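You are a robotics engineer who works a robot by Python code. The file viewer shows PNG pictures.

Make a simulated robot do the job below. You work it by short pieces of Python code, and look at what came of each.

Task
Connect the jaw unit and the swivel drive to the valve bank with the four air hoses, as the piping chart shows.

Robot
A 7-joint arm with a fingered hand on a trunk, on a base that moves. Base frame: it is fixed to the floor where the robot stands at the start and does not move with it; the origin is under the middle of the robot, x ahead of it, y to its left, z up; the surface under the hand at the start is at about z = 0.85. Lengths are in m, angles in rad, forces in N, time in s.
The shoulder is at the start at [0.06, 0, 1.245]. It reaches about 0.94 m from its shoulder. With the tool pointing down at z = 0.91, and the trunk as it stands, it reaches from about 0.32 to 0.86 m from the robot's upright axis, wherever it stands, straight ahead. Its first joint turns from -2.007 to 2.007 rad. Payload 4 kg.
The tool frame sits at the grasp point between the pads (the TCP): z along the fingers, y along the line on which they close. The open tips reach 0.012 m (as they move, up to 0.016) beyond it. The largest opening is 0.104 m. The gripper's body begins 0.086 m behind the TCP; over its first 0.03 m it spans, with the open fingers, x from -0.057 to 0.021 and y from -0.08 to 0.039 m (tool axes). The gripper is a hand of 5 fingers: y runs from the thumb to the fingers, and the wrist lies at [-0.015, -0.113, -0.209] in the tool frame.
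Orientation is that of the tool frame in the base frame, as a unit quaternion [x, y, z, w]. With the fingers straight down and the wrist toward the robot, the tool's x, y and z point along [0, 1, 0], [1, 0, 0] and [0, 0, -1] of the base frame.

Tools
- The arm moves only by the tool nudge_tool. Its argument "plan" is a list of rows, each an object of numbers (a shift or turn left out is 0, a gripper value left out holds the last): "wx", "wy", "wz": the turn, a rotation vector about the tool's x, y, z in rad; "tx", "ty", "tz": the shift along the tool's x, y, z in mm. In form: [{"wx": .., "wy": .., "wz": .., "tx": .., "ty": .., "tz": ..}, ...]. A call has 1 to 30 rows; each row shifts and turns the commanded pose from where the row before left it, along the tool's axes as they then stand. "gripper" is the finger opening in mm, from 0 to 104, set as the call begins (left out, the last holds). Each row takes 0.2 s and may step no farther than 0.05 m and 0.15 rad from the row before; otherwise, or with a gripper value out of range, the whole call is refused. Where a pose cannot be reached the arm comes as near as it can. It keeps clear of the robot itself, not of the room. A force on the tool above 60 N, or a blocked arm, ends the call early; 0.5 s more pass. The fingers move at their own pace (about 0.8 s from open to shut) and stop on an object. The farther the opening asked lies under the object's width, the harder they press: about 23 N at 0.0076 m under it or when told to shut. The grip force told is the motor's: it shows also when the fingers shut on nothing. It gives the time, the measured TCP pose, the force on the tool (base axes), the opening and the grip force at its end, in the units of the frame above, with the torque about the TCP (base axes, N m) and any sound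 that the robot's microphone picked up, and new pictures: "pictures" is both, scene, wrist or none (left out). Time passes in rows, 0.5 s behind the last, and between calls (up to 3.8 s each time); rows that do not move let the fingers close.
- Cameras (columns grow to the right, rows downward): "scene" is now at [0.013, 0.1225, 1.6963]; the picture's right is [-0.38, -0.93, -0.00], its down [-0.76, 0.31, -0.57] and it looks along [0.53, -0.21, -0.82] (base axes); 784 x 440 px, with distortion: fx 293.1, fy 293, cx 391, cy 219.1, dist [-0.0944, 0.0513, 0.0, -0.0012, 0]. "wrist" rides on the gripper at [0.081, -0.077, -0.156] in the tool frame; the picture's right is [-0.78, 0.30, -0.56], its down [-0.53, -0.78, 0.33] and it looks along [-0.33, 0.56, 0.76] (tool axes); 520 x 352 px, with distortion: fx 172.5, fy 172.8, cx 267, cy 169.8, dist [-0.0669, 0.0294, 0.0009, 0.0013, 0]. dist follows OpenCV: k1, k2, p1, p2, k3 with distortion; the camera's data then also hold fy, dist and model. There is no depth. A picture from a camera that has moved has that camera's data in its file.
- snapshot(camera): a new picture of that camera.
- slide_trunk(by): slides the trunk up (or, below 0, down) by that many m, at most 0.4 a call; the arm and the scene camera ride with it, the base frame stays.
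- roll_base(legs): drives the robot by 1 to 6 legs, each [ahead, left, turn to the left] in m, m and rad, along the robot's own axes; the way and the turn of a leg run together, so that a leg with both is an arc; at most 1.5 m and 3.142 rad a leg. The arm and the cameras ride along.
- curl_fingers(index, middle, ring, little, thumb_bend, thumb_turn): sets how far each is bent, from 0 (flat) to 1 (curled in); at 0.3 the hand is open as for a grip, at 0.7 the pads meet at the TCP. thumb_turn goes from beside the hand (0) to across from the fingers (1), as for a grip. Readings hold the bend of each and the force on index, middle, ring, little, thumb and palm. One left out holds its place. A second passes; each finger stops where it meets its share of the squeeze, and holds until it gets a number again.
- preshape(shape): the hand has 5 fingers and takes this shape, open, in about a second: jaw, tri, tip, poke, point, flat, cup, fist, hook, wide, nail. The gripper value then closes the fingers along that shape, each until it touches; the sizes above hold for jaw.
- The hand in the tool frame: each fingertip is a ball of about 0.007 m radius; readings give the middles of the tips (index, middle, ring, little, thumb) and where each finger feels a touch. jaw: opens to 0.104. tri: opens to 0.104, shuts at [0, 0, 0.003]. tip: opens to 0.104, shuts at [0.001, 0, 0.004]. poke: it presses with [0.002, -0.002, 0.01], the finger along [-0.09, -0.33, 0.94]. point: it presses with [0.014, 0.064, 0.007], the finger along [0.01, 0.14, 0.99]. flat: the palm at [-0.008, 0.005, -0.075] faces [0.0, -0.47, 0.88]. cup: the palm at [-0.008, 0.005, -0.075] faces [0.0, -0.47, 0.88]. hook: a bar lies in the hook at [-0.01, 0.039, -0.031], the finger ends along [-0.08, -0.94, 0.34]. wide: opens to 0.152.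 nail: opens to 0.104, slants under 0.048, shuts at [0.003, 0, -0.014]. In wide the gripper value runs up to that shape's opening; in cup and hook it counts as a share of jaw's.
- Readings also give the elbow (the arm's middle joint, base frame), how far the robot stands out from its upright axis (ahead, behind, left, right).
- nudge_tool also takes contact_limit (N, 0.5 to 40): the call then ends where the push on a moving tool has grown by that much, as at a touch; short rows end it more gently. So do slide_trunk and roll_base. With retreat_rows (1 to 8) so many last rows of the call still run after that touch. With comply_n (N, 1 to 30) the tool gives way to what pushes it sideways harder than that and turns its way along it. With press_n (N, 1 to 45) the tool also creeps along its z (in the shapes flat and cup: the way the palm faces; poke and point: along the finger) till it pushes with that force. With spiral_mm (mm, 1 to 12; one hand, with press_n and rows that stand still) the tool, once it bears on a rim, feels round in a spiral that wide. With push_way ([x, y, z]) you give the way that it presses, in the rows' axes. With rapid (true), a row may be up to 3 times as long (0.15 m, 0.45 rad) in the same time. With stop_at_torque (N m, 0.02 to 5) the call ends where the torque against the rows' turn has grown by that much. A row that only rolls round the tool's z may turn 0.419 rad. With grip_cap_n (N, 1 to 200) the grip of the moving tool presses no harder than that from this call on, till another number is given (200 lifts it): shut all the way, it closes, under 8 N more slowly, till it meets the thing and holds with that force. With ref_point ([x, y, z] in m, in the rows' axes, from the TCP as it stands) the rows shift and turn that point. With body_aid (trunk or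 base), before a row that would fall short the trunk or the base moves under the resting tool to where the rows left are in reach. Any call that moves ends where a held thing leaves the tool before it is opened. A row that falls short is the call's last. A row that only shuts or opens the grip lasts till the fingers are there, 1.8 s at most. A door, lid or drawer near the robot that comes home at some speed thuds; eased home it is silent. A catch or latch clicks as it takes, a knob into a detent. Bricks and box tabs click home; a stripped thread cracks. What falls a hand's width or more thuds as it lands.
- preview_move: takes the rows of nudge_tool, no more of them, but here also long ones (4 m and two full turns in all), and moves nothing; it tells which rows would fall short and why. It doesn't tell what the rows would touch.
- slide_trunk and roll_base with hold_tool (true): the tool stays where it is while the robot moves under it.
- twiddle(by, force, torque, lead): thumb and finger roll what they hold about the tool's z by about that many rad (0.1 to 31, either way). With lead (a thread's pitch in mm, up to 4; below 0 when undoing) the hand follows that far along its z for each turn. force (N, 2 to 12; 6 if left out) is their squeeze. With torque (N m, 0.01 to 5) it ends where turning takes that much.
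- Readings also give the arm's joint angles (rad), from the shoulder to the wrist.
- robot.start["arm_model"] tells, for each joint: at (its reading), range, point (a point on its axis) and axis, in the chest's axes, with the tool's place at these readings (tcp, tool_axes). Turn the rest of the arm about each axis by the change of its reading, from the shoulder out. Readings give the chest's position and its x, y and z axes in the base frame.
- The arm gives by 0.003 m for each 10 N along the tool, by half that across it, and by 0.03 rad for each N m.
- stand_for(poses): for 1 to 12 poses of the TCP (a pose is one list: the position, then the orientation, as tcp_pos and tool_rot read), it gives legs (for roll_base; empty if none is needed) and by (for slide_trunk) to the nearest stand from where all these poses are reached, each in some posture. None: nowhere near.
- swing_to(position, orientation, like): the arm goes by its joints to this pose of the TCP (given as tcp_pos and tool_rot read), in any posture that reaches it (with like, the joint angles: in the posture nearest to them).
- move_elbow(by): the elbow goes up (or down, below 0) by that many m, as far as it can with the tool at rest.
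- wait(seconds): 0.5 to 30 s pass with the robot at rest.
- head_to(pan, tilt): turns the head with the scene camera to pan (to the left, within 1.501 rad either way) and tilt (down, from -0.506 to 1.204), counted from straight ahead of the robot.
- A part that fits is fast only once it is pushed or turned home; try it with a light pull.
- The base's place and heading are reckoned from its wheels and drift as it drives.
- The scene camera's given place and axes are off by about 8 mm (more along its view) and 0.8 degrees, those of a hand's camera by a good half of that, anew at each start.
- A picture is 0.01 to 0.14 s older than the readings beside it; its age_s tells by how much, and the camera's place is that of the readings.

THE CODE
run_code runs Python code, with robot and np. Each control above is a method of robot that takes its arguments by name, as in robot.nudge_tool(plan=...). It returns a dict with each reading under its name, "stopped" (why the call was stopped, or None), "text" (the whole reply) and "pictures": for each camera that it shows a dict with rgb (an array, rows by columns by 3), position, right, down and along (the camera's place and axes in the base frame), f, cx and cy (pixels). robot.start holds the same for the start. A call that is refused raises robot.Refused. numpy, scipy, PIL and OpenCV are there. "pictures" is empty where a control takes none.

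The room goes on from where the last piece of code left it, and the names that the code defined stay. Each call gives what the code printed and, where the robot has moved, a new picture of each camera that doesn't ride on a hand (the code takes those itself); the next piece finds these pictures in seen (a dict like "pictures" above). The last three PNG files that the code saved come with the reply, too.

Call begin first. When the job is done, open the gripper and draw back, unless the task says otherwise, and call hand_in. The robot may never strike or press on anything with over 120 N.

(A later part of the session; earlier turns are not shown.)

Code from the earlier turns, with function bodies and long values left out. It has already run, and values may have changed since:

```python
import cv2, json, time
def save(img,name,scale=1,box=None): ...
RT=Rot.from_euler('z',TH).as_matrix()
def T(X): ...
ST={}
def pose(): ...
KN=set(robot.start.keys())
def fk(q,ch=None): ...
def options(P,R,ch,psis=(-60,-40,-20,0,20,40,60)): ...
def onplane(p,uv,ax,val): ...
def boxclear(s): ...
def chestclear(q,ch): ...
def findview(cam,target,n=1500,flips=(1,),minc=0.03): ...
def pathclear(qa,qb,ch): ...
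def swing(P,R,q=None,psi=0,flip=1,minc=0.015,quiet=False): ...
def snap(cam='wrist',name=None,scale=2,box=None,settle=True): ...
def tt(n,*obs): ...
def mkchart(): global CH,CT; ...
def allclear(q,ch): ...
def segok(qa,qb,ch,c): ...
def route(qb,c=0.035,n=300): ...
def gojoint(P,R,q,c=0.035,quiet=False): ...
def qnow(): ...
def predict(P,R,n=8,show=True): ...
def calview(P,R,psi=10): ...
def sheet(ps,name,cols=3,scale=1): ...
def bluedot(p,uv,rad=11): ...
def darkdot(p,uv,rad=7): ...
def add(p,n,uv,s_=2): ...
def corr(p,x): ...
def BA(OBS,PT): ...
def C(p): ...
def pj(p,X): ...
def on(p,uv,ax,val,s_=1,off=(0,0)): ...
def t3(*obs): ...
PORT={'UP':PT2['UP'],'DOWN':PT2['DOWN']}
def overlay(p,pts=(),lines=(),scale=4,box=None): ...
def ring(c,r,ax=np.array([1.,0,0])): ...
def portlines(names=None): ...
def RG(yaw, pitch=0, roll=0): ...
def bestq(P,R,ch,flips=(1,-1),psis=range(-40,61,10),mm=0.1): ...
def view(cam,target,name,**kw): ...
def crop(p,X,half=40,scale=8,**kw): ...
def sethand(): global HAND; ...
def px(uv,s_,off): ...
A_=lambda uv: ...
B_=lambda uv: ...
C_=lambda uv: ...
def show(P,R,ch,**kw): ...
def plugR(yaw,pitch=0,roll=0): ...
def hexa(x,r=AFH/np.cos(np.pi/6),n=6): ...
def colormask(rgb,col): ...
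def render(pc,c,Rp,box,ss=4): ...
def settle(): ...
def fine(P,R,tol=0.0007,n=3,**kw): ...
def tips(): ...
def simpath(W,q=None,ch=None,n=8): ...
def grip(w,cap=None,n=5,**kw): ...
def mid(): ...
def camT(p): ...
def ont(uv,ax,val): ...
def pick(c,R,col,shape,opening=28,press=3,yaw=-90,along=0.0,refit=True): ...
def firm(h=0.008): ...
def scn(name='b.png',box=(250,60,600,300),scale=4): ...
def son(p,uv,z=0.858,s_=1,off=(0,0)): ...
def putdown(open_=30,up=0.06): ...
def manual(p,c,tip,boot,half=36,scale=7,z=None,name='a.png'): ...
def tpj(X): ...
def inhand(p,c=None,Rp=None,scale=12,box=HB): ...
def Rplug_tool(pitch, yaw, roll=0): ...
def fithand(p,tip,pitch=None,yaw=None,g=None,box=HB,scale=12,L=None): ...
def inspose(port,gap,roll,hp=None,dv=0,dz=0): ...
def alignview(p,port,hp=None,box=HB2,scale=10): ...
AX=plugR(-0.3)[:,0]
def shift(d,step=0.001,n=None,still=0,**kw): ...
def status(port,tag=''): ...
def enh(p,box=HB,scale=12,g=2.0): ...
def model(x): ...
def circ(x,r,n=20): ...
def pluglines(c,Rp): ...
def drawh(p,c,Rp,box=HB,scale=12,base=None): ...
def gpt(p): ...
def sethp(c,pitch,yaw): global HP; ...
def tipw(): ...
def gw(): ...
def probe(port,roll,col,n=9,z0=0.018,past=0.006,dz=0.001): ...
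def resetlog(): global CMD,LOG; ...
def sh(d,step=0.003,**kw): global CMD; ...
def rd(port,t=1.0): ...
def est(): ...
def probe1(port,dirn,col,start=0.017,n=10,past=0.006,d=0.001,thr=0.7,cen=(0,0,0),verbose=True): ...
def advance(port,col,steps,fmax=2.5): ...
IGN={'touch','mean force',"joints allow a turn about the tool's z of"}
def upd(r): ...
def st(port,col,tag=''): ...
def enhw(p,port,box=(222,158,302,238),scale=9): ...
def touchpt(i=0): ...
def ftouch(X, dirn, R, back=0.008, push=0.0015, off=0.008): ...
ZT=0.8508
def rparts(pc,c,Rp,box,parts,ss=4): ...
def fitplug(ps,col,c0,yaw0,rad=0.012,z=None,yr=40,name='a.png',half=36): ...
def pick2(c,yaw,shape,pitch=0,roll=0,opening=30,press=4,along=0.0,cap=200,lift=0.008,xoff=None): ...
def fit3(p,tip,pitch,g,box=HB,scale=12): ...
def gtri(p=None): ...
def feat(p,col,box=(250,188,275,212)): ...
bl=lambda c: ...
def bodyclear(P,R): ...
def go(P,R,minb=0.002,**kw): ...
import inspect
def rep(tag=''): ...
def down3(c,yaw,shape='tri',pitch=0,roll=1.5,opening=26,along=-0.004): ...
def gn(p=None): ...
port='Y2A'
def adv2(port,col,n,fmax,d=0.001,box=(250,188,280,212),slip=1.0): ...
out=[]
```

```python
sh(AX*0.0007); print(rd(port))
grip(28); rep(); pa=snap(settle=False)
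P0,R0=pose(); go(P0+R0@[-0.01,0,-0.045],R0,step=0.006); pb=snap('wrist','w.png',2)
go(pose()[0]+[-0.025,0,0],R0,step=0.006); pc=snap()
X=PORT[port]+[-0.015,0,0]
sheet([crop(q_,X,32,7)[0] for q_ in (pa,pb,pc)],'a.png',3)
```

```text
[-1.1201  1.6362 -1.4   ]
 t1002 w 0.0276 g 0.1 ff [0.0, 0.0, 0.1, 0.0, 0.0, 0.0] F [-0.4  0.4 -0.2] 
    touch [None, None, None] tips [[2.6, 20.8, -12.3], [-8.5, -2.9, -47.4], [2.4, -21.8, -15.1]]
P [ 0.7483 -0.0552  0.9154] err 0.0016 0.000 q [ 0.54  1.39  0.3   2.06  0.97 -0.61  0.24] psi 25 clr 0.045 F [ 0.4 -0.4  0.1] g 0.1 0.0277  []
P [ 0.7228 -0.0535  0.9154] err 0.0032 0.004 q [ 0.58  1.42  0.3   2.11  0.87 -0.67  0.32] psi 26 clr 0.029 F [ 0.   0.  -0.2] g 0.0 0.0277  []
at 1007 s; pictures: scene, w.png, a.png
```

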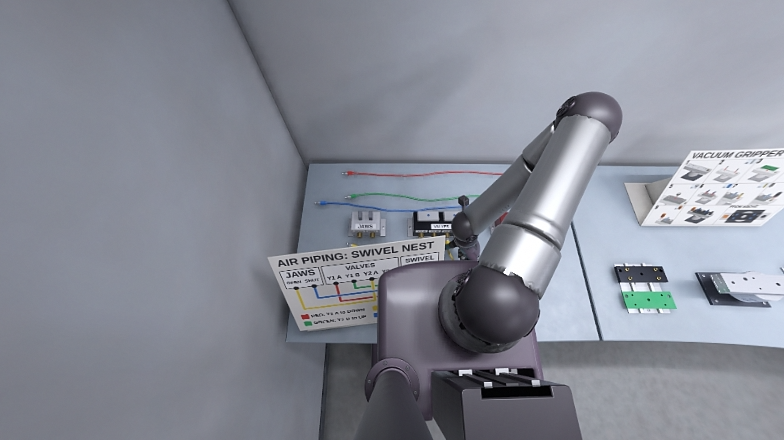

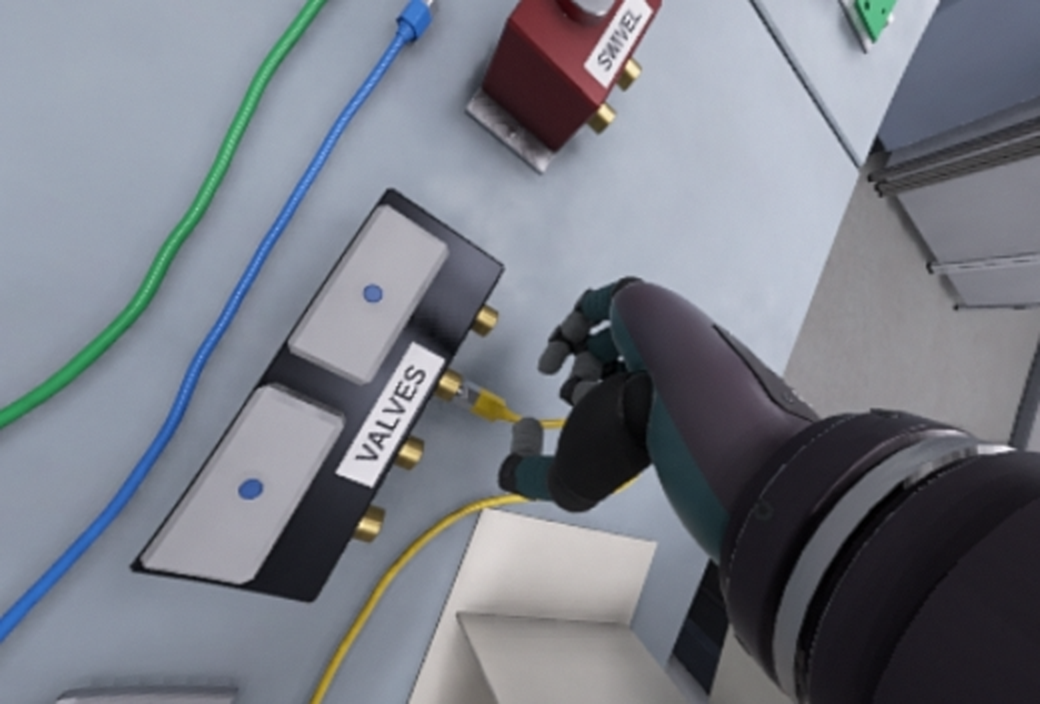

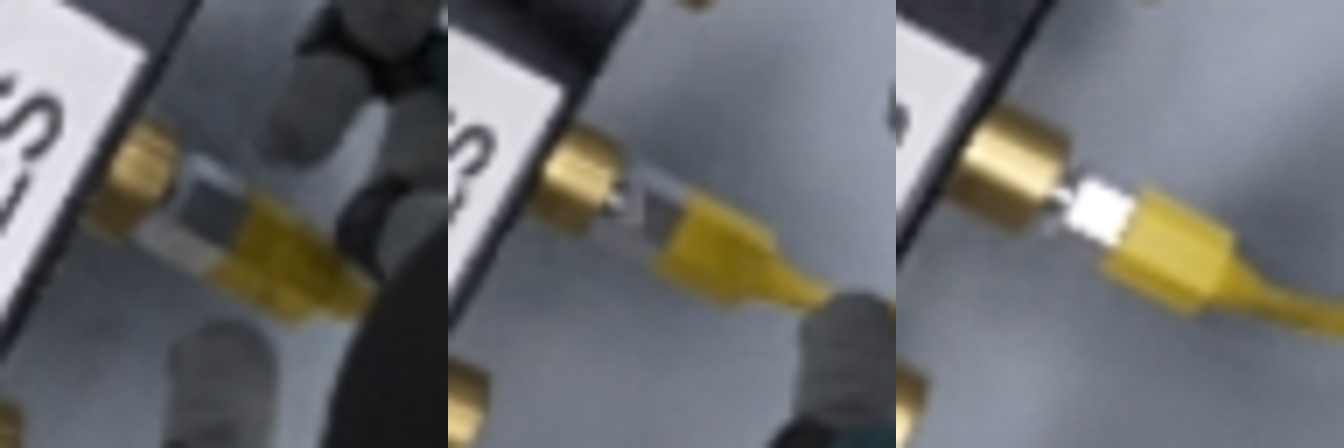

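```python
upd(robot.preshape(shape='tri')); grip(30); sethand(); rep()
def deeppose(port,gap,roll,xt=-0.006,zt=-0.001,dv=0,dz=0,pitch=0):
    # thumb at xt from the hex's middle; plug axis at tool z=zt
    R=RG(-0.3,pitch,roll); cen=PORT[port]+[-gap-0.014+xt,dv,dz]
    return cen-R@np.array([0,-0.0012,zt]),R
P,R=deeppose(port,0.004,25)
print(bodyclear(P+[0.006,0,0],R)); simpath([(P+R@[0,0,-0.03],R),(P,R),(P+[0.006,0,0],R)])
go(P+R@[0,0,-0.03],R,step=0.008); pa=snap(); go(P,R,step=0.004,contact_limit=3); fine(P,R); pb=snap(settle=False); rep()
sheet([enhw(q_,port,(222,158,302,238),8) for q_ in (pa,pb)],'a.png',2)
```

```text
t1011 w 0.029 g 0.1 ff [0.0, 0.1, 0.0, 0.1, 0.0, 0.0] F [ 0.1 -0.  -0.1] 
    touch [None, None, None] tips [[9.1, 21.8, 3.4], [-9.3, 22.5, 3.6], [0.0, -21.0, 2.8]]
0.013521463605659631
[ 0.7566 -0.054   0.9126] clear 0.031 chest 0.092 margin 0.55 |q6|min 0.61 [ 0.53  1.4   0.3   2.04  0.93 -0.61  0.24] psi 24 (23, 24)
[ 0.7567 -0.0413  0.8854] clear 0.048 chest 0.103 margin 0.62 |q6|min 0.61 [ 0.5   1.49  0.3   1.98  0.91 -0.64  0.27] psi 27 (23, 24)
[ 0.7627 -0.0413  0.8854] clear 0.052 chest 0.103 margin 0.68 |q6|min 0.62 [ 0.49  1.48  0.3   1.96  0.93 -0.62  0.25] psi 26 (23, 24)
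P [ 0.7584 -0.0532  0.9138] err 0.0023 0.009 q [ 0.52  1.4   0.3   2.05  0.93 -0.62  0.25] psi 24 clr 0.046 F [-0.  -0.2 -0.7] g 0.1 0.029  []
P [ 0.7562 -0.0424  0.8839] err 0.0019 0.005 q [ 0.5   1.49  0.3   1.98  0.9  -0.63  0.28] psi 26 clr 0.051 F [0.3 0.4 0.2] g 0.0 0.029  []
 t1020 w 0.029 g 0.0 ff [0.1, 0.0, 0.0, 0.0, 0.1, 0.1] F [0.1 0.1 0.2] 
    touch [None, None, None] tips [[9.1, 21.8, 3.4], [-9.3, 22.5, 3.6], [0.0, -21.0, 2.8]]
at 1021 s; pictures: scene, a.png
```

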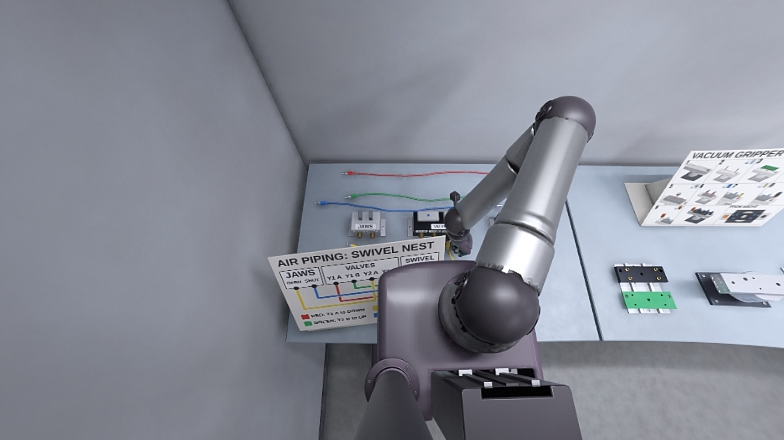

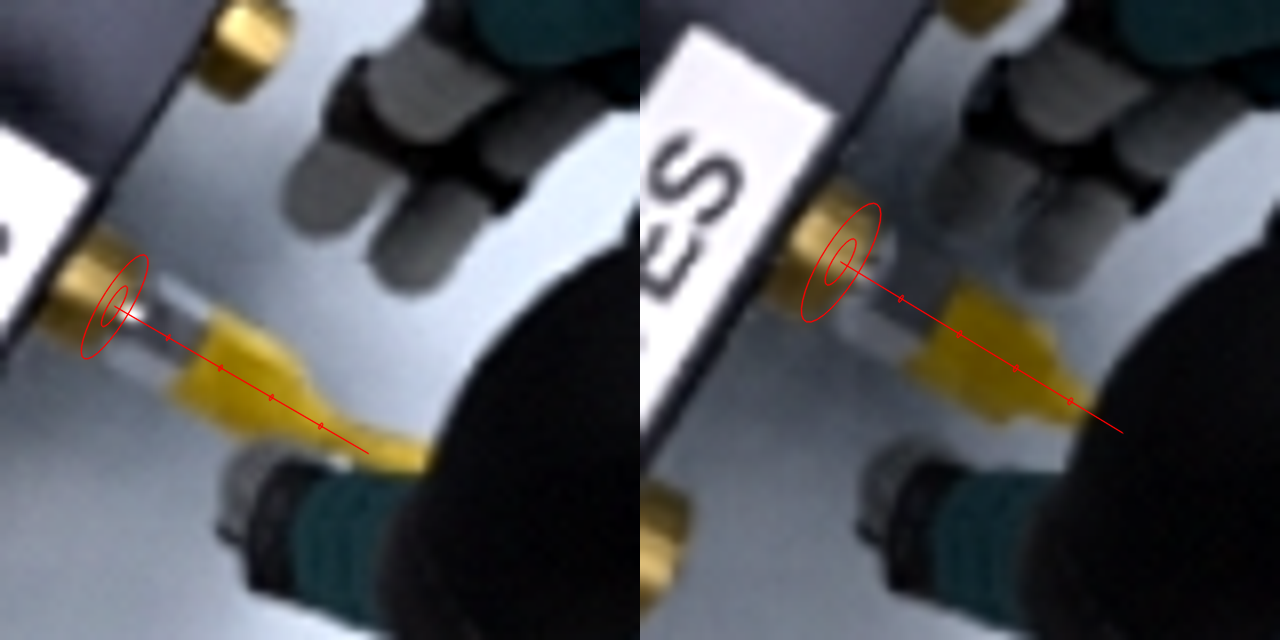

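```python
grip(0,cap=8,n=6); rep('soft')
grip(0,cap=200,n=6); rep('firm')
p=snap(settle=False); save(enh(p,(222,158,302,238),8),'a.png')
```

```text
soft t1023 w 0.0088 g 7.8 ff [3.6, 3.4, 0.0, 0.0, 6.8, 0.0] F [-0.2  0.3  0.1] 
    touch [[9.6, 3.7, 2.8], [-8.3, 4.3, 2.0], [0.3, -9.3, -1.1]] tips [[9.3, 8.9, 3.7], [-8.4, 9.1, 4.0], [0.6, -14.2, 3.2]]
firm t1024 w 0.0066 g 23.2 ff [10.2, 6.1, 0.0, 0.0, 18.9, 0.0] F [-0.2  2.6  0.1] 
    touch [[8.3, 7.0, 0.9], [-12.4, 4.1, -1.6], [0.4, -6.3, -3.0]] tips [[8.0, 10.5, 4.3], [-12.4, 5.4, 2.3], [-1.4, -8.9, 1.7]]
at 1024 s; pictures: scene, a.png
```

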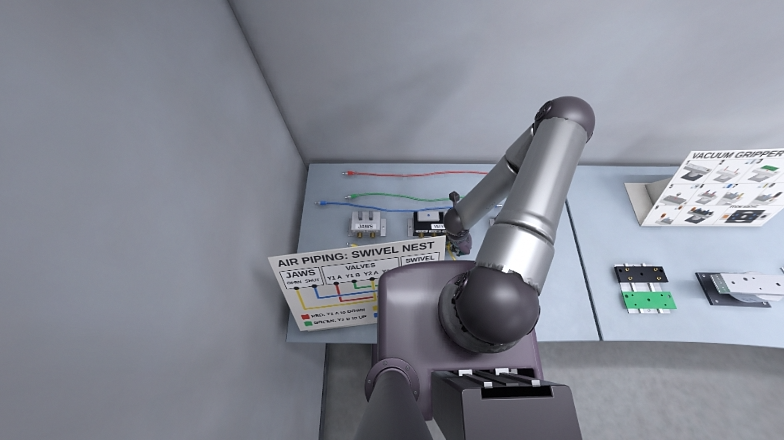

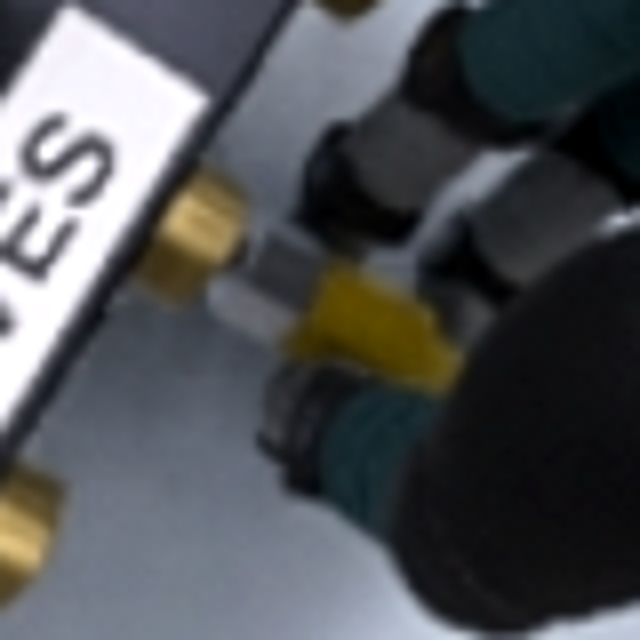

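```python
SND=[]
def snd(r): 
    ex={k:r[k] for k in r if k not in KN and k not in IGN and not k.startswith('stopped')}
    if ex: SND.append((r['t'],ex))
    return ex
def push(port,n,fmax,d=0.001,k=0.0003,lim=0.0007):
    out=[]; F=T(ST['r']['mean force'])
    for i in range(n):
        lat=np.clip(np.where(np.abs(F)>0.8,F,0)*k,-lim,lim)*[0,1,1]
        r=shift(AX*d+lat,n=1,still=3); ex=snd(r); F=T(r['mean force']); P,R=pose(); p=snap(settle=False); out.append(p); f=np.array(r['fingertips'])*1000
        print(((P-PORT[port])*1000).round(1),'F',F.round(1),'Tq',T(r['wrist_torque']).round(2),'g',r['grasp_force'],r['gripper_width'],r['finger forces'][:2],r['finger forces'][4],'x',f[[0,1,4],0].round(1),ex or '',r['stopped'] or '')
        if ex or r['stopped'] or np.linalg.norm(F)>fmax or r['gripper_width']<0.002: break
    return out
shift([0,0.001,0],still=3); rep()
out=push(port,16,22)
sheet([enh(p,(222,158,302,238),6) for p in (out[0],out[len(out)//2],out[-1])],'a.png',3)
```

```text
t1025 w 0.0066 g 22.7 ff [10.2, 6.0, 0.0, 0.1, 18.8, 0.0] F [-0.6  3.4 -0.2] 
    touch [[7.9, 7.1, 1.2], [-12.2, 4.2, -2.1], [-0.4, -6.1, -2.9]] tips [[8.0, 10.5, 4.3], [-12.4, 5.4, 2.3], [-1.4, -8.9, 1.7]]
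[-23.1   0.5  -3.3] F [-1.7  2.2  0.3] Tq [-0.03 -0.07 -0.03] g 22.5 0.0062 [10.8, 6.0] 18.2 x [  8.  -12.4  -1.4]  
[-23.2   1.7  -3. ] F [-3.8  0.8  0.2] Tq [-0.01 -0.05 -0.07] g 22.9 0.0062 [11.1, 6.3] 17.8 x [  8.  -12.4  -1.4]  
[-22.9   1.7  -3. ] F [-5.9  1.1  0.3] Tq [-0.09 -0.03 -0.04] g 22.9 0.0062 [11.2, 6.6] 17.9 x [  8.  -12.4  -1. ]  
[-22.9   2.   -3. ] F [-6.1  0.5  0.1] Tq [-0.01 -0.05 -0.07] g 23.1 0.0061 [11.7, 6.6] 17.6 x [  8.  -12.4  -1. ]  
[-22.    3.5  -3.9] F [-8.1  0.9 -0. ] Tq [-0.06 -0.03 -0.04] g 23.0 0.0061 [10.7, 6.9] 17.4 x [  8.  -12.4  -0.6]  
[-21.8   4.   -3.9] F [-9.4  0.2  0.1] Tq [-0.03 -0.04 -0.08] g 22.9 0.0061 [11.3, 7.1] 17.1 x [  8.  -12.4  -2.1]  
[-22.8   3.2  -3.1] F [-11.1   0.4  -0.1] Tq [-0.06 -0.02 -0.08] g 23.2 0.0061 [11.1, 7.7] 17.0 x [  8.  -12.4  -2.1]  
[-21.6   3.7  -4.5] F [-12.5   1.2  -0.6] Tq [-0.07 -0.01 -0.11] g 23.2 0.0061 [10.8, 8.2] 16.8 x [  8.  -12.4  -2. ]  
[-20.7   4.7  -3.8] F [-13.    1.6   0. ] Tq [-0.03 -0.02 -0.09] g 23.2 0.006 [11.4, 8.5] 15.8 x [  8.  -12.4  -1.8]  
[-20.6   5.   -3.8] F [-13.    0.9   0. ] Tq [-0.03 -0.   -0.13] g 22.8 0.0057 [11.9, 8.5] 15.7 x [  8.  -12.4  -1.8]  
[-20.4   5.2  -3.8] F [-15.    0.6   0.2] Tq [-0.01 -0.   -0.13] g 22.5 0.0057 [12.3, 9.1] 15.6 x [  8.  -12.4  -1.8]  
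[-20.4   5.3  -4.8] F [-16.5   0.5  -0.1] Tq [-0.01  0.02 -0.16] g 23.0 0.0057 [12.5, 10.0] 15.4 x [  8.  -12.4  -1.6]  
[-20.    5.2  -5.1] F [-18.3   1.1   0.4] Tq [ 0.    0.   -0.16] g 22.9 0.0057 [11.9, 10.8] 15.5 x [  8.  -12.4  -1.6]  
   >> {'heard': 'snap'}
[-17.3   4.6  -4.9] F [-16.4   0.4  -0. ] Tq [ 0.04  0.01 -0.14] g 22.2 0.0057 [11.6, 10.3] 15.9 x [  8.  -12.4  -1.3] {'heard': 'snap'}
at 1038 s; pictures: scene, a.png
```

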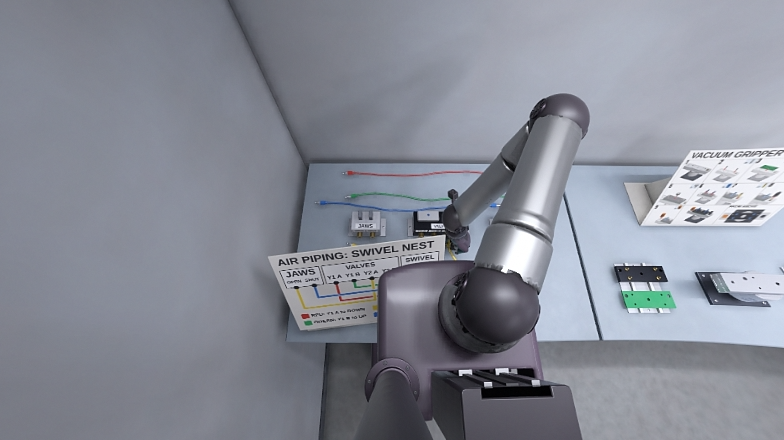

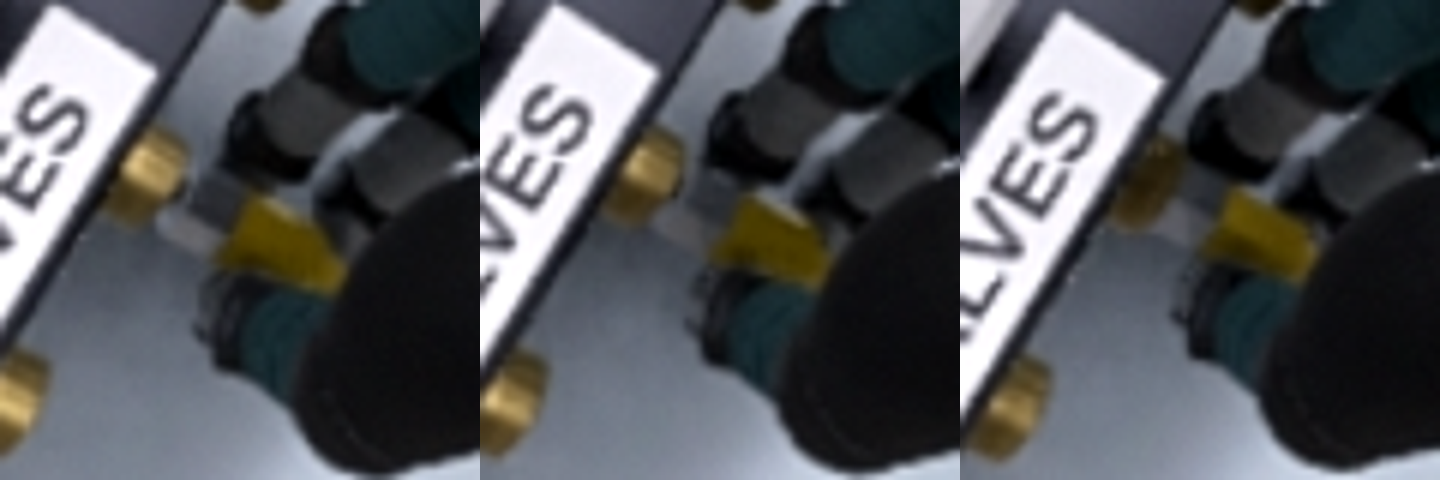

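```python
def pulltest(port,fmax=9,n=20):
    out=[]
    for i in range(n):
        F=T(ST['r']['mean force']); d=0.003 if F[0]<-7 else 0.0015
        lat=np.clip(np.where(np.abs(F)>0.8,F,0)*0.0003,-0.0007,0.0007)*[0,1,1]
        r=shift(-AX*d+lat,n=2,still=3); ex=snd(r); F=T(r['mean force']); P,R=pose(); p=snap(settle=False); out.append(p)
        print(((P-PORT[port])*1000).round(1),'F',F.round(1),r['gripper_width'],ex or '')
        if F[0]>fmax or r['gripper_width']<0.002: break
    return out
def unload():
    for i in range(6):
        F=T(ST['r']['mean force'])
        if np.linalg.norm(F)<1.5: break
        r=shift(np.clip(F*0.00045,-0.004,0.004),step=0.002,still=3)
    print('unloaded',T(ST['r']['mean force']).round(1))
def release(port,w=30,up=0.045):
    grip(w); P0,R0=pose(); go(P0+R0@[0,0,-up]+[-0.012,0,0],R0,step=0.006); return snap('wrist','w.png',2)
o2=pulltest(port,9,14); unload()
p=release(port)
go(pose()[0]+[-0.015,0,0],pose()[1],step=0.006); pc=snap()
X=PORT[port]+[-0.015,0,0]
sheet([crop(q_,X,32,7)[0] for q_ in (o2[-1],p,pc)],'a.png',3)
```

```text
[-17.6   4.7  -4.9] F [-12.8   0.6   0.2] 0.0057 
[-19.    4.7  -4.4] F [-7.4  0.1  0.3] 0.006 
[-19.5   4.6  -4.3] F [-3.4  1.  -0.3] 0.0057 
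[-18.9   5.4  -4.3] F [-1.1  1.8  0.3] 0.0056 
[-19.7   5.1  -4.5] F [ 2.5  1.4 -0. ] 0.0056 
[-20.7   5.2  -3.4] F [4.9 1.8 0.1] 0.0056 
[-21.6   5.9  -3.8] F [ 6.9  1.4 -0.1] 0.0056 
[-22.5   5.   -4.3] F [ 8.8  1.4 -0.1] 0.0055 
[-23.2   6.1  -4.8] F [ 8.8  1.8 -0.1] 0.0054 
[-24.4   6.6  -4.2] F [10.4  1.3  0.3] 0.0053 
unloaded [-0.9 -0.2 -0.1]
P [ 0.7455 -0.0506  0.9228] err 0.0014 0.003 q [ 0.52  1.37  0.29  2.09  0.9  -0.62  0.29] psi 24 clr 0.034 F [ 0.2 -0.6  0.6] g 0.0 0.0312  []
P [ 0.7313 -0.0519  0.9236] err 0.0018 0.003 q [ 0.55  1.39  0.29  2.13  0.84 -0.65  0.33] psi 24 clr 0.026 F [1.  0.8 1. ] g 0.0 0.0312  []
at 1062 s; pictures: scene, w.png, a.png
```

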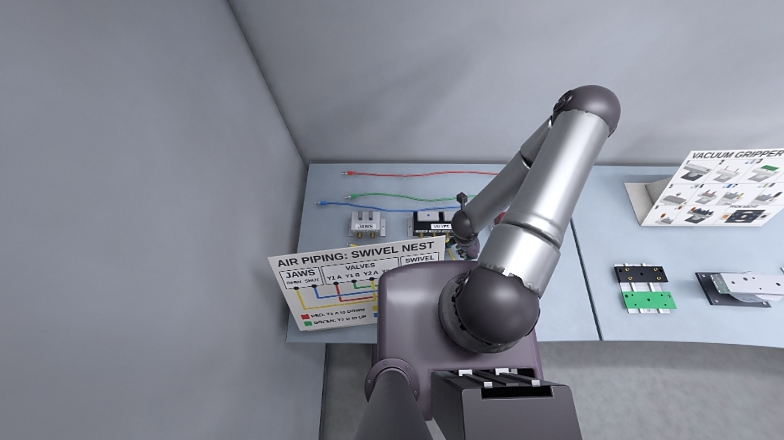

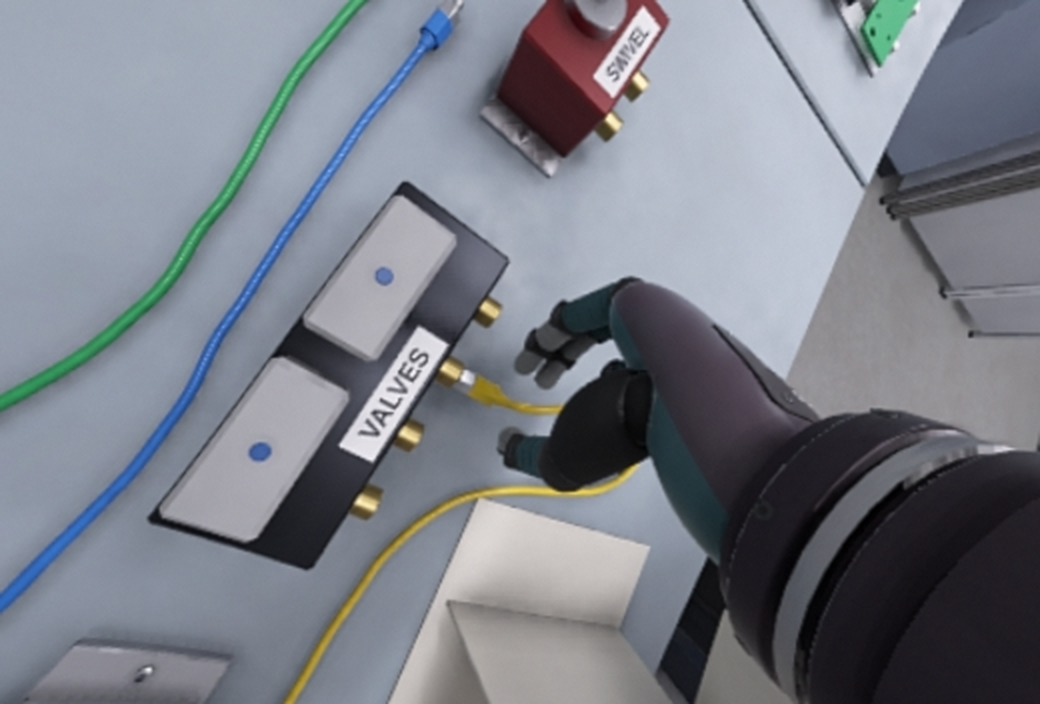

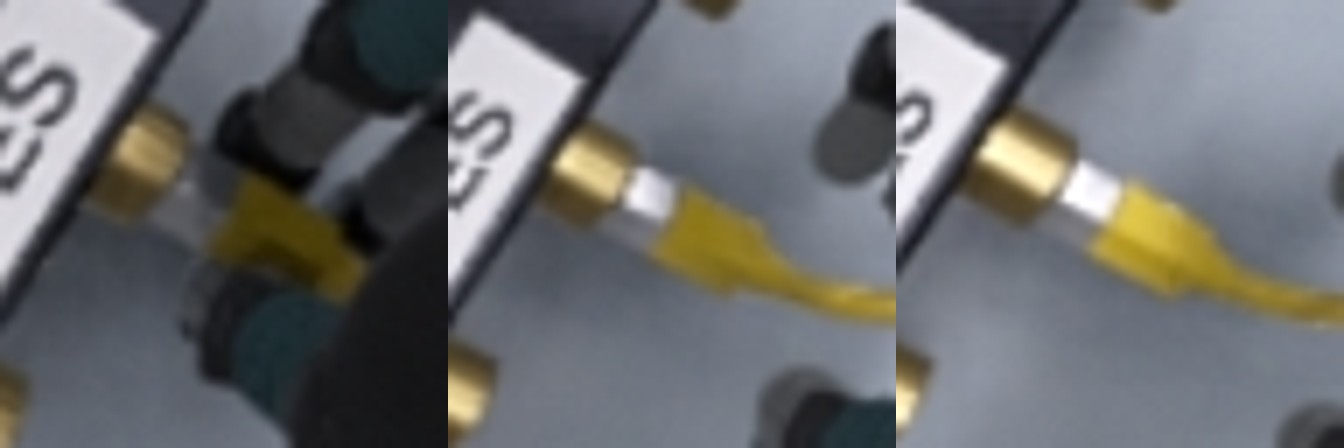

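```python
DONE={'Y2A':'yellow'}
W=[(np.array([0.80,-0.07,0.99]),RG(0,0,20)),(np.array([0.84,-0.03,1.03]),RG(-45,0,15)),(np.array([0.84,0.08,1.02]),RG(-80,0,10))]
simpath(W)
```

```text
[ 0.8  -0.07  0.99] clear 0.028 chest 0.093 margin 0.52 |q6|min 0.52 [ 0.39  1.11  0.25  2.09  1.33 -0.52 -0.02] psi 15 (23, 24)
[ 0.84 -0.03  1.03] clear 0.077 chest 0.157 margin 0.58 |q6|min 0.55 [ 0.35  1.08  0.45  1.9   2.12 -0.83  0.09] psi 24 (28, 24)
[0.84 0.08 1.02] clear 0.120 chest 0.161 margin 0.36 |q6|min 0.85 [ 0.19  1.2   0.55  1.69  2.5  -0.96  0.53] psi 31 (37, 23)
at 1062 s; pictures: none, as the robot has not moved
```

```python
go(np.array([0.755,-0.085,0.975]),RG(0,0,24),step=0.01)
go(np.array([0.84,-0.03,1.03]),RG(-45,0,15),step=0.015)
pa=snap('wrist','a.png',2)
go(np.array([0.84,0.10,1.02]),RG(-75,0,5),step=0.015)
pb=snap('wrist','w.png',2)
```

```text
P [ 0.7527 -0.0843  0.9742] err 0.0025 0.004 q [ 0.52  1.17  0.23  2.17  1.   -0.5   0.18] psi 15 clr 0.056 F [ 0.5 -0.3  0.5] g 0.0 0.0312  []
P [ 0.8408 -0.0308  1.0305] err 0.0013 0.007 q [ 0.35  1.05  0.45  1.91  2.13 -0.82  0.09] psi 24 clr 0.120 F [-0.4 -0.2  0.6] g 0.1 0.0312  []
P [0.8377 0.1017 1.0206] err 0.0030 0.006 q [ 0.13  1.24  0.57  1.6   2.53 -1.1   0.48] psi 33 clr 0.133 F [ 0.9  0.3 -1. ] g 0.0 0.0312  []
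at 1071 s; pictures: scene, a.png, w.png
```

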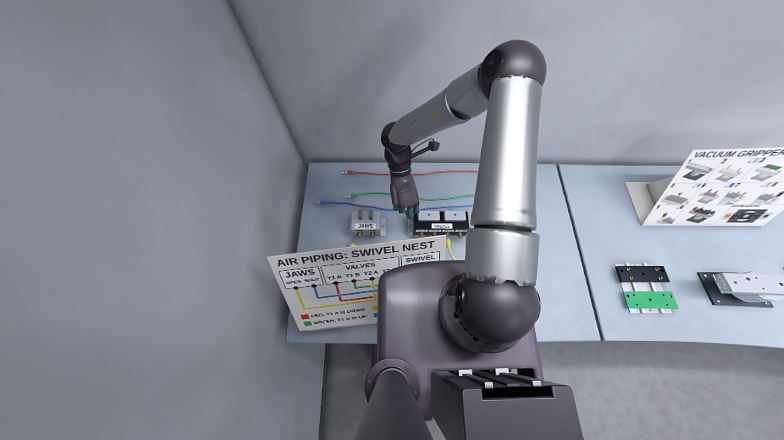

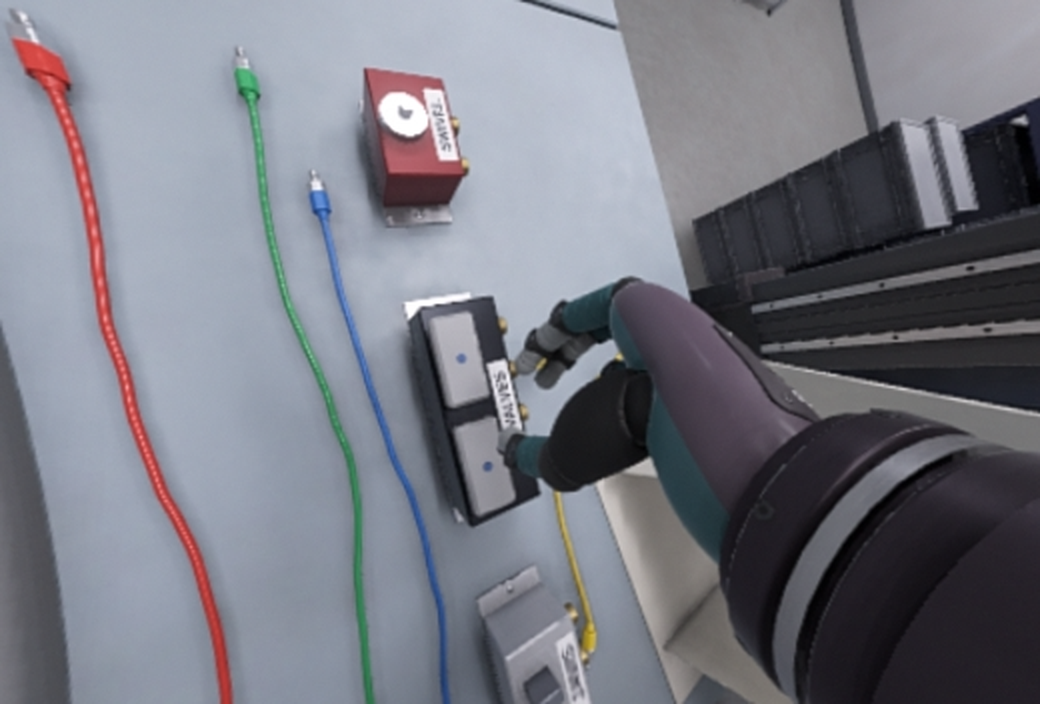

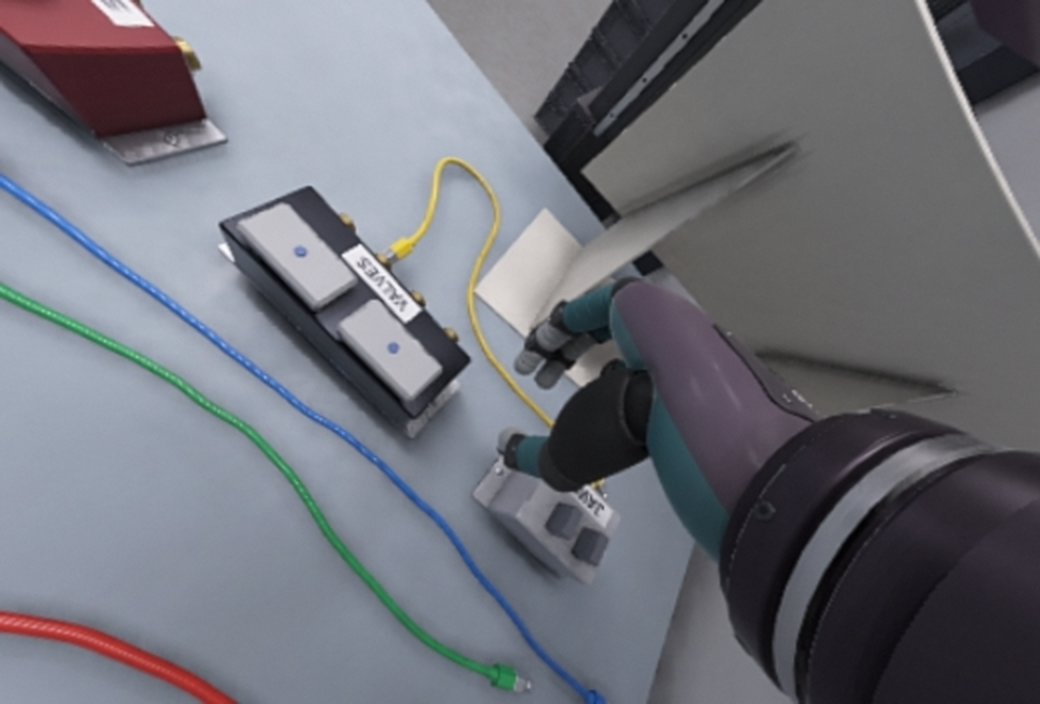

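```python
def topview(ps,u=(0.5,1.14),v=(-0.55,0.52),res=0.001,z=ZT+0.003,grid=True):
    U,V=np.meshgrid(np.arange(u[1],u[0],-res),np.arange(v[1],v[0],-res),indexing='ij'); X=np.stack([U,V,np.full_like(U,z)],-1).reshape(-1,3); outs=[]
    for p in ps:
        uv=pj(p,X); d=(X@RT.T-p['position']); d=d@p['along']/np.linalg.norm(d,axis=1); uv[d<0.4]=-10
        im=cv2.remap(p['rgb'],uv[:,0].reshape(U.shape).astype(np.float32),uv[:,1].reshape(U.shape).astype(np.float32),cv2.INTER_CUBIC)
        if grid:
            for a in np.arange(np.ceil(u[0]*10)/10,u[1],0.1):
                y_=int((u[1]-a)/res); cv2.putText(im,'%.1f'%a,(2,y_-2),0,0.4,(255,0,255))
                for b in np.arange(np.ceil(v[0]*10)/10,v[1],0.1): cv2.drawMarker(im,(int((v[1]-b)/res),y_),(255,0,255),cv2.MARKER_CROSS,7,1)
            for b in np.arange(np.ceil(v[0]*10)/10,v[1],0.1): cv2.putText(im,'%.1f'%b,(int((v[1]-b)/res)-12,12),0,0.4,(255,0,255))
        outs.append(im)
    return outs
sheet(topview([pa,pb]),'a.png',1)
q0=np.array([0.56,1.5,0.15,1.84,1.2,-0.84,0.22])
for (u_,v_) in ((0.72,-0.2),(0.72,-0.3),(0.8,-0.175),(0.93,-0.1),(0.96,0.1),(0.96,0.25)):
    print('==',u_,v_)
    W=[(np.array([u_,v_,0.96]),RG(0))]+[(np.array([u_,v_,0.845]),RG(yw)) for yw in (0,45,90)]
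    simpath(W,q=q0)
```

```text
== 0.72 -0.2
[ 0.72 -0.2   0.96] clear 0.066 chest 0.012 margin -1.54 |q6|min 0.16 [-0.29  2.39  0.29  2.23  4.4  -0.63 -0.71] psi 1 (23, 9)
[ 0.72  -0.2    0.845] clear 0.067 chest 0.078 margin -1.53 |q6|min 0.64 [-0.28  2.74  0.29  1.92  4.37 -0.66 -0.67] psi 1 (23, 9)
[ 0.72  -0.2    0.845] clear 0.078 chest 0.069 margin -1.40 |q6|min 0.69 [-0.31  2.83  0.06  2.    3.6  -0.9  -0.65] psi -26 (23, 9)
[ 0.72  -0.2    0.845] clear 0.106 chest 0.061 margin -0.66 |q6|min 0.94 [-0.37  2.94 -0.25  1.89  3.   -1.14 -0.75] psi -57 (24, 9)
== 0.72 -0.3
[ 0.72 -0.3   0.96] clear 0.163 chest 0.054 margin -1.32 |q6|min 0.16 [-0.19  2.38  0.08  2.1   4.18 -0.42 -0.68] psi -14 (23, 9)
[ 0.72  -0.3    0.845] clear 0.164 chest 0.081 margin -1.35 |q6|min 0.43 [-0.17  2.72  0.11  1.81  4.21 -0.47 -0.66] psi -15 (18, 9)
[ 0.72  -0.3    0.845] clear 0.170 chest 0.061 margin -1.22 |q6|min 0.51 [-0.05  2.77 -0.03  1.84  3.34 -0.76 -0.66] psi -29 (4, 9)
[ 0.72  -0.3    0.845] clear 0.173 chest 0.047 margin -0.39 |q6|min 0.79 [-0.04  2.84 -0.27  1.67  2.68 -0.98 -0.75] psi -47 (5, 9)
== 0.8 -0.175
[ 0.8   -0.175  0.96 ] clear 0.087 chest 0.049 margin -1.95 |q6|min 0.12 [-0.72  2.38  0.05  2.06  4.81 -0.27 -0.83] psi -16 (23, 24)
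[ 0.8   -0.175  0.845] clear 0.088 chest 0.107 margin -1.93 |q6|min 0.28 [-0.69  2.71  0.1   1.77  4.79 -0.31 -0.75] psi -16 (18, 24)
[ 0.8   -0.175  0.845] clear 0.079 chest 0.097 margin -1.75 |q6|min 0.33 [-0.59  2.77  0.02  1.9   3.76 -0.67 -0.52] psi -26 (17, 9)
[ 0.8   -0.175  0.845] clear 0.086 chest 0.082 margin -0.80 |q6|min 0.71 [-0.56  2.88 -0.23  1.83  3.08 -0.98 -0.61] psi -50 (15, 9)
== 0.93 -0.1
[ 0.93 -0.1   0.96] clear 0.092 chest 0.027 margin -1.84 |q6|min 0.04 [-1.51  2.86 -0.77  1.68  4.64  0.82  0.05] psi -76 (8, 24)
[ 0.93  -0.1    0.845] clear 0.026 chest -0.001 margin -1.80 |q6|min 0.79 [-1.45  3.12 -0.73  1.4   4.65  0.79  0.26] psi -81 (8, 24)
[ 0.93  -0.1    0.845] clear 0.032 chest -0.001 margin -1.91 |q6|min 0.04 [-0.9   2.73 -0.03  1.64  4.12 -0.28 -0.63] psi -25 (17, 37)
[ 0.93  -0.1    0.845] clear 0.107 chest 0.103 margin -1.12 |q6|min 0.33 [-0.64  2.72 -0.02  1.65  3.14 -0.58 -0.66] psi -24 (17, 37)
== 0.96 0.1
[0.96 0.1  0.96] clear 0.062 chest -0.002 margin -1.91 |q6|min 0.08 [-1.8   2.93 -0.9   1.39  4.52  1.23  0.54] psi -81 (12, 24)
[0.96  0.1   0.845] clear -0.005 chest -0.040 margin -1.68 |q6|min 1.19 [-1.69  3.15 -0.87  1.08  4.54  1.19  0.74] psi -83 (9, 24)
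[0.96  0.1   0.845] clear -0.012 chest -0.043 margin -1.81 |q6|min 0.45 [-1.78  3.02 -0.59  1.44  4.68  0.45 -0.19] psi -70 (13, 37)
[0.96  0.1   0.845] clear 0.038 chest -0.006 margin -1.82 |q6|min 0.08 [-1.14  2.71  0.04  1.59  3.66 -0.38 -0.7 ] psi -19 (17, 37)
== 0.96 0.25
[0.96 0.25 0.96] clear 0.062 chest 0.088 margin -3.27 |q6|min 0.06 [-1.37  2.6   0.27  0.99  6.14 -1.03 -1.68] psi -0 (5, 24)
[0.96  0.25  0.845] clear 0.062 chest 0.027 margin -3.28 |q6|min 1.03 [-1.36  2.98  0.27  0.56  6.14 -1.08 -1.71] psi -0 (8, 24)
[0.96  0.25  0.845] clear 0.070 chest 0.030 margin -3.24 |q6|min 0.45 [-1.5   2.78  0.09  1.12  5.8  -0.45 -1.86] psi -13 (15, 24)
[0.96  0.25  0.845] clear -0.038 chest -0.025 margin -3.01 |q6|min 0.06 [-2.04  3.18 -0.8   1.4   5.87  0.59 -1.59] psi -88 (14, 37)
at 1071 s; pictures: a.png
```

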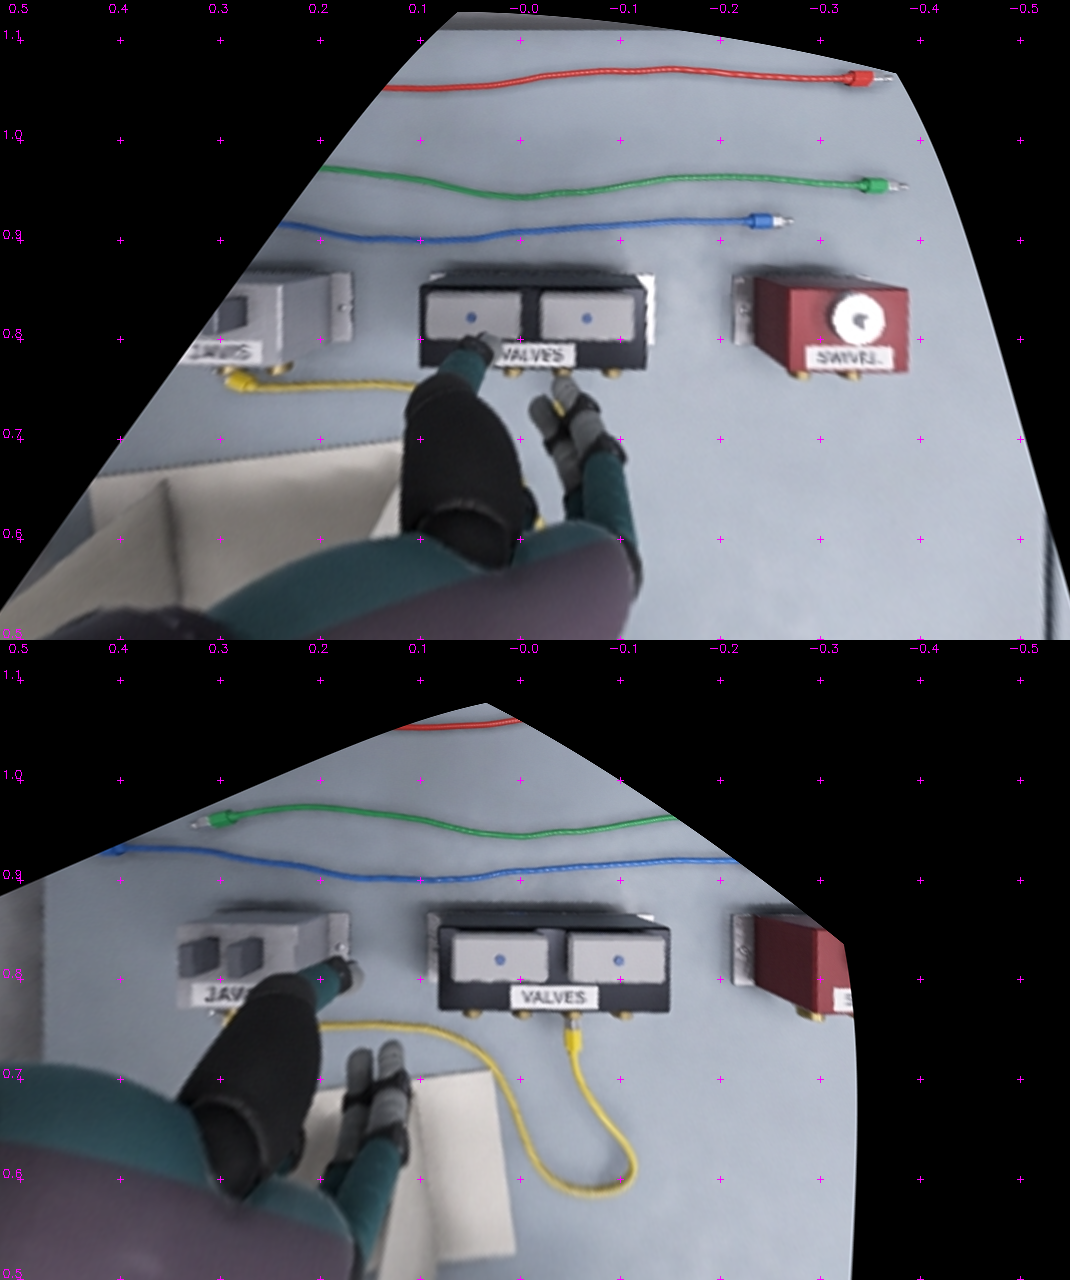

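```python
import dis
fs=[v for v in globals().values() if inspect.isfunction(v) and v.__module__==fk.__module__]
names=set()
def coll(co):
    for i in dis.get_instructions(co):
        if i.opname=='LOAD_GLOBAL': names.add(i.argval)
    for k in co.co_consts:
        if inspect.iscode(k): coll(k)
for f in fs: coll(f.__code__)
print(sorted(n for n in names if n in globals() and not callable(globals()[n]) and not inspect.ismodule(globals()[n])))
```

```text
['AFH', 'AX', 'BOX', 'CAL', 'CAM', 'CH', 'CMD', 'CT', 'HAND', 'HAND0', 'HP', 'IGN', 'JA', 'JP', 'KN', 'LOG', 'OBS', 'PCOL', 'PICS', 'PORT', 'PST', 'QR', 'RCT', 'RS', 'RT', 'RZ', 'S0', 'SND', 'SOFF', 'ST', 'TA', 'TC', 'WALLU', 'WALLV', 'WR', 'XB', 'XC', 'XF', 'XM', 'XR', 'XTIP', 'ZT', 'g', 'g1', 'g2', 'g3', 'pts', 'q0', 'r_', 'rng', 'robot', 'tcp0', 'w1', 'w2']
at 1071 s; pictures: none, as the robot has not moved
```

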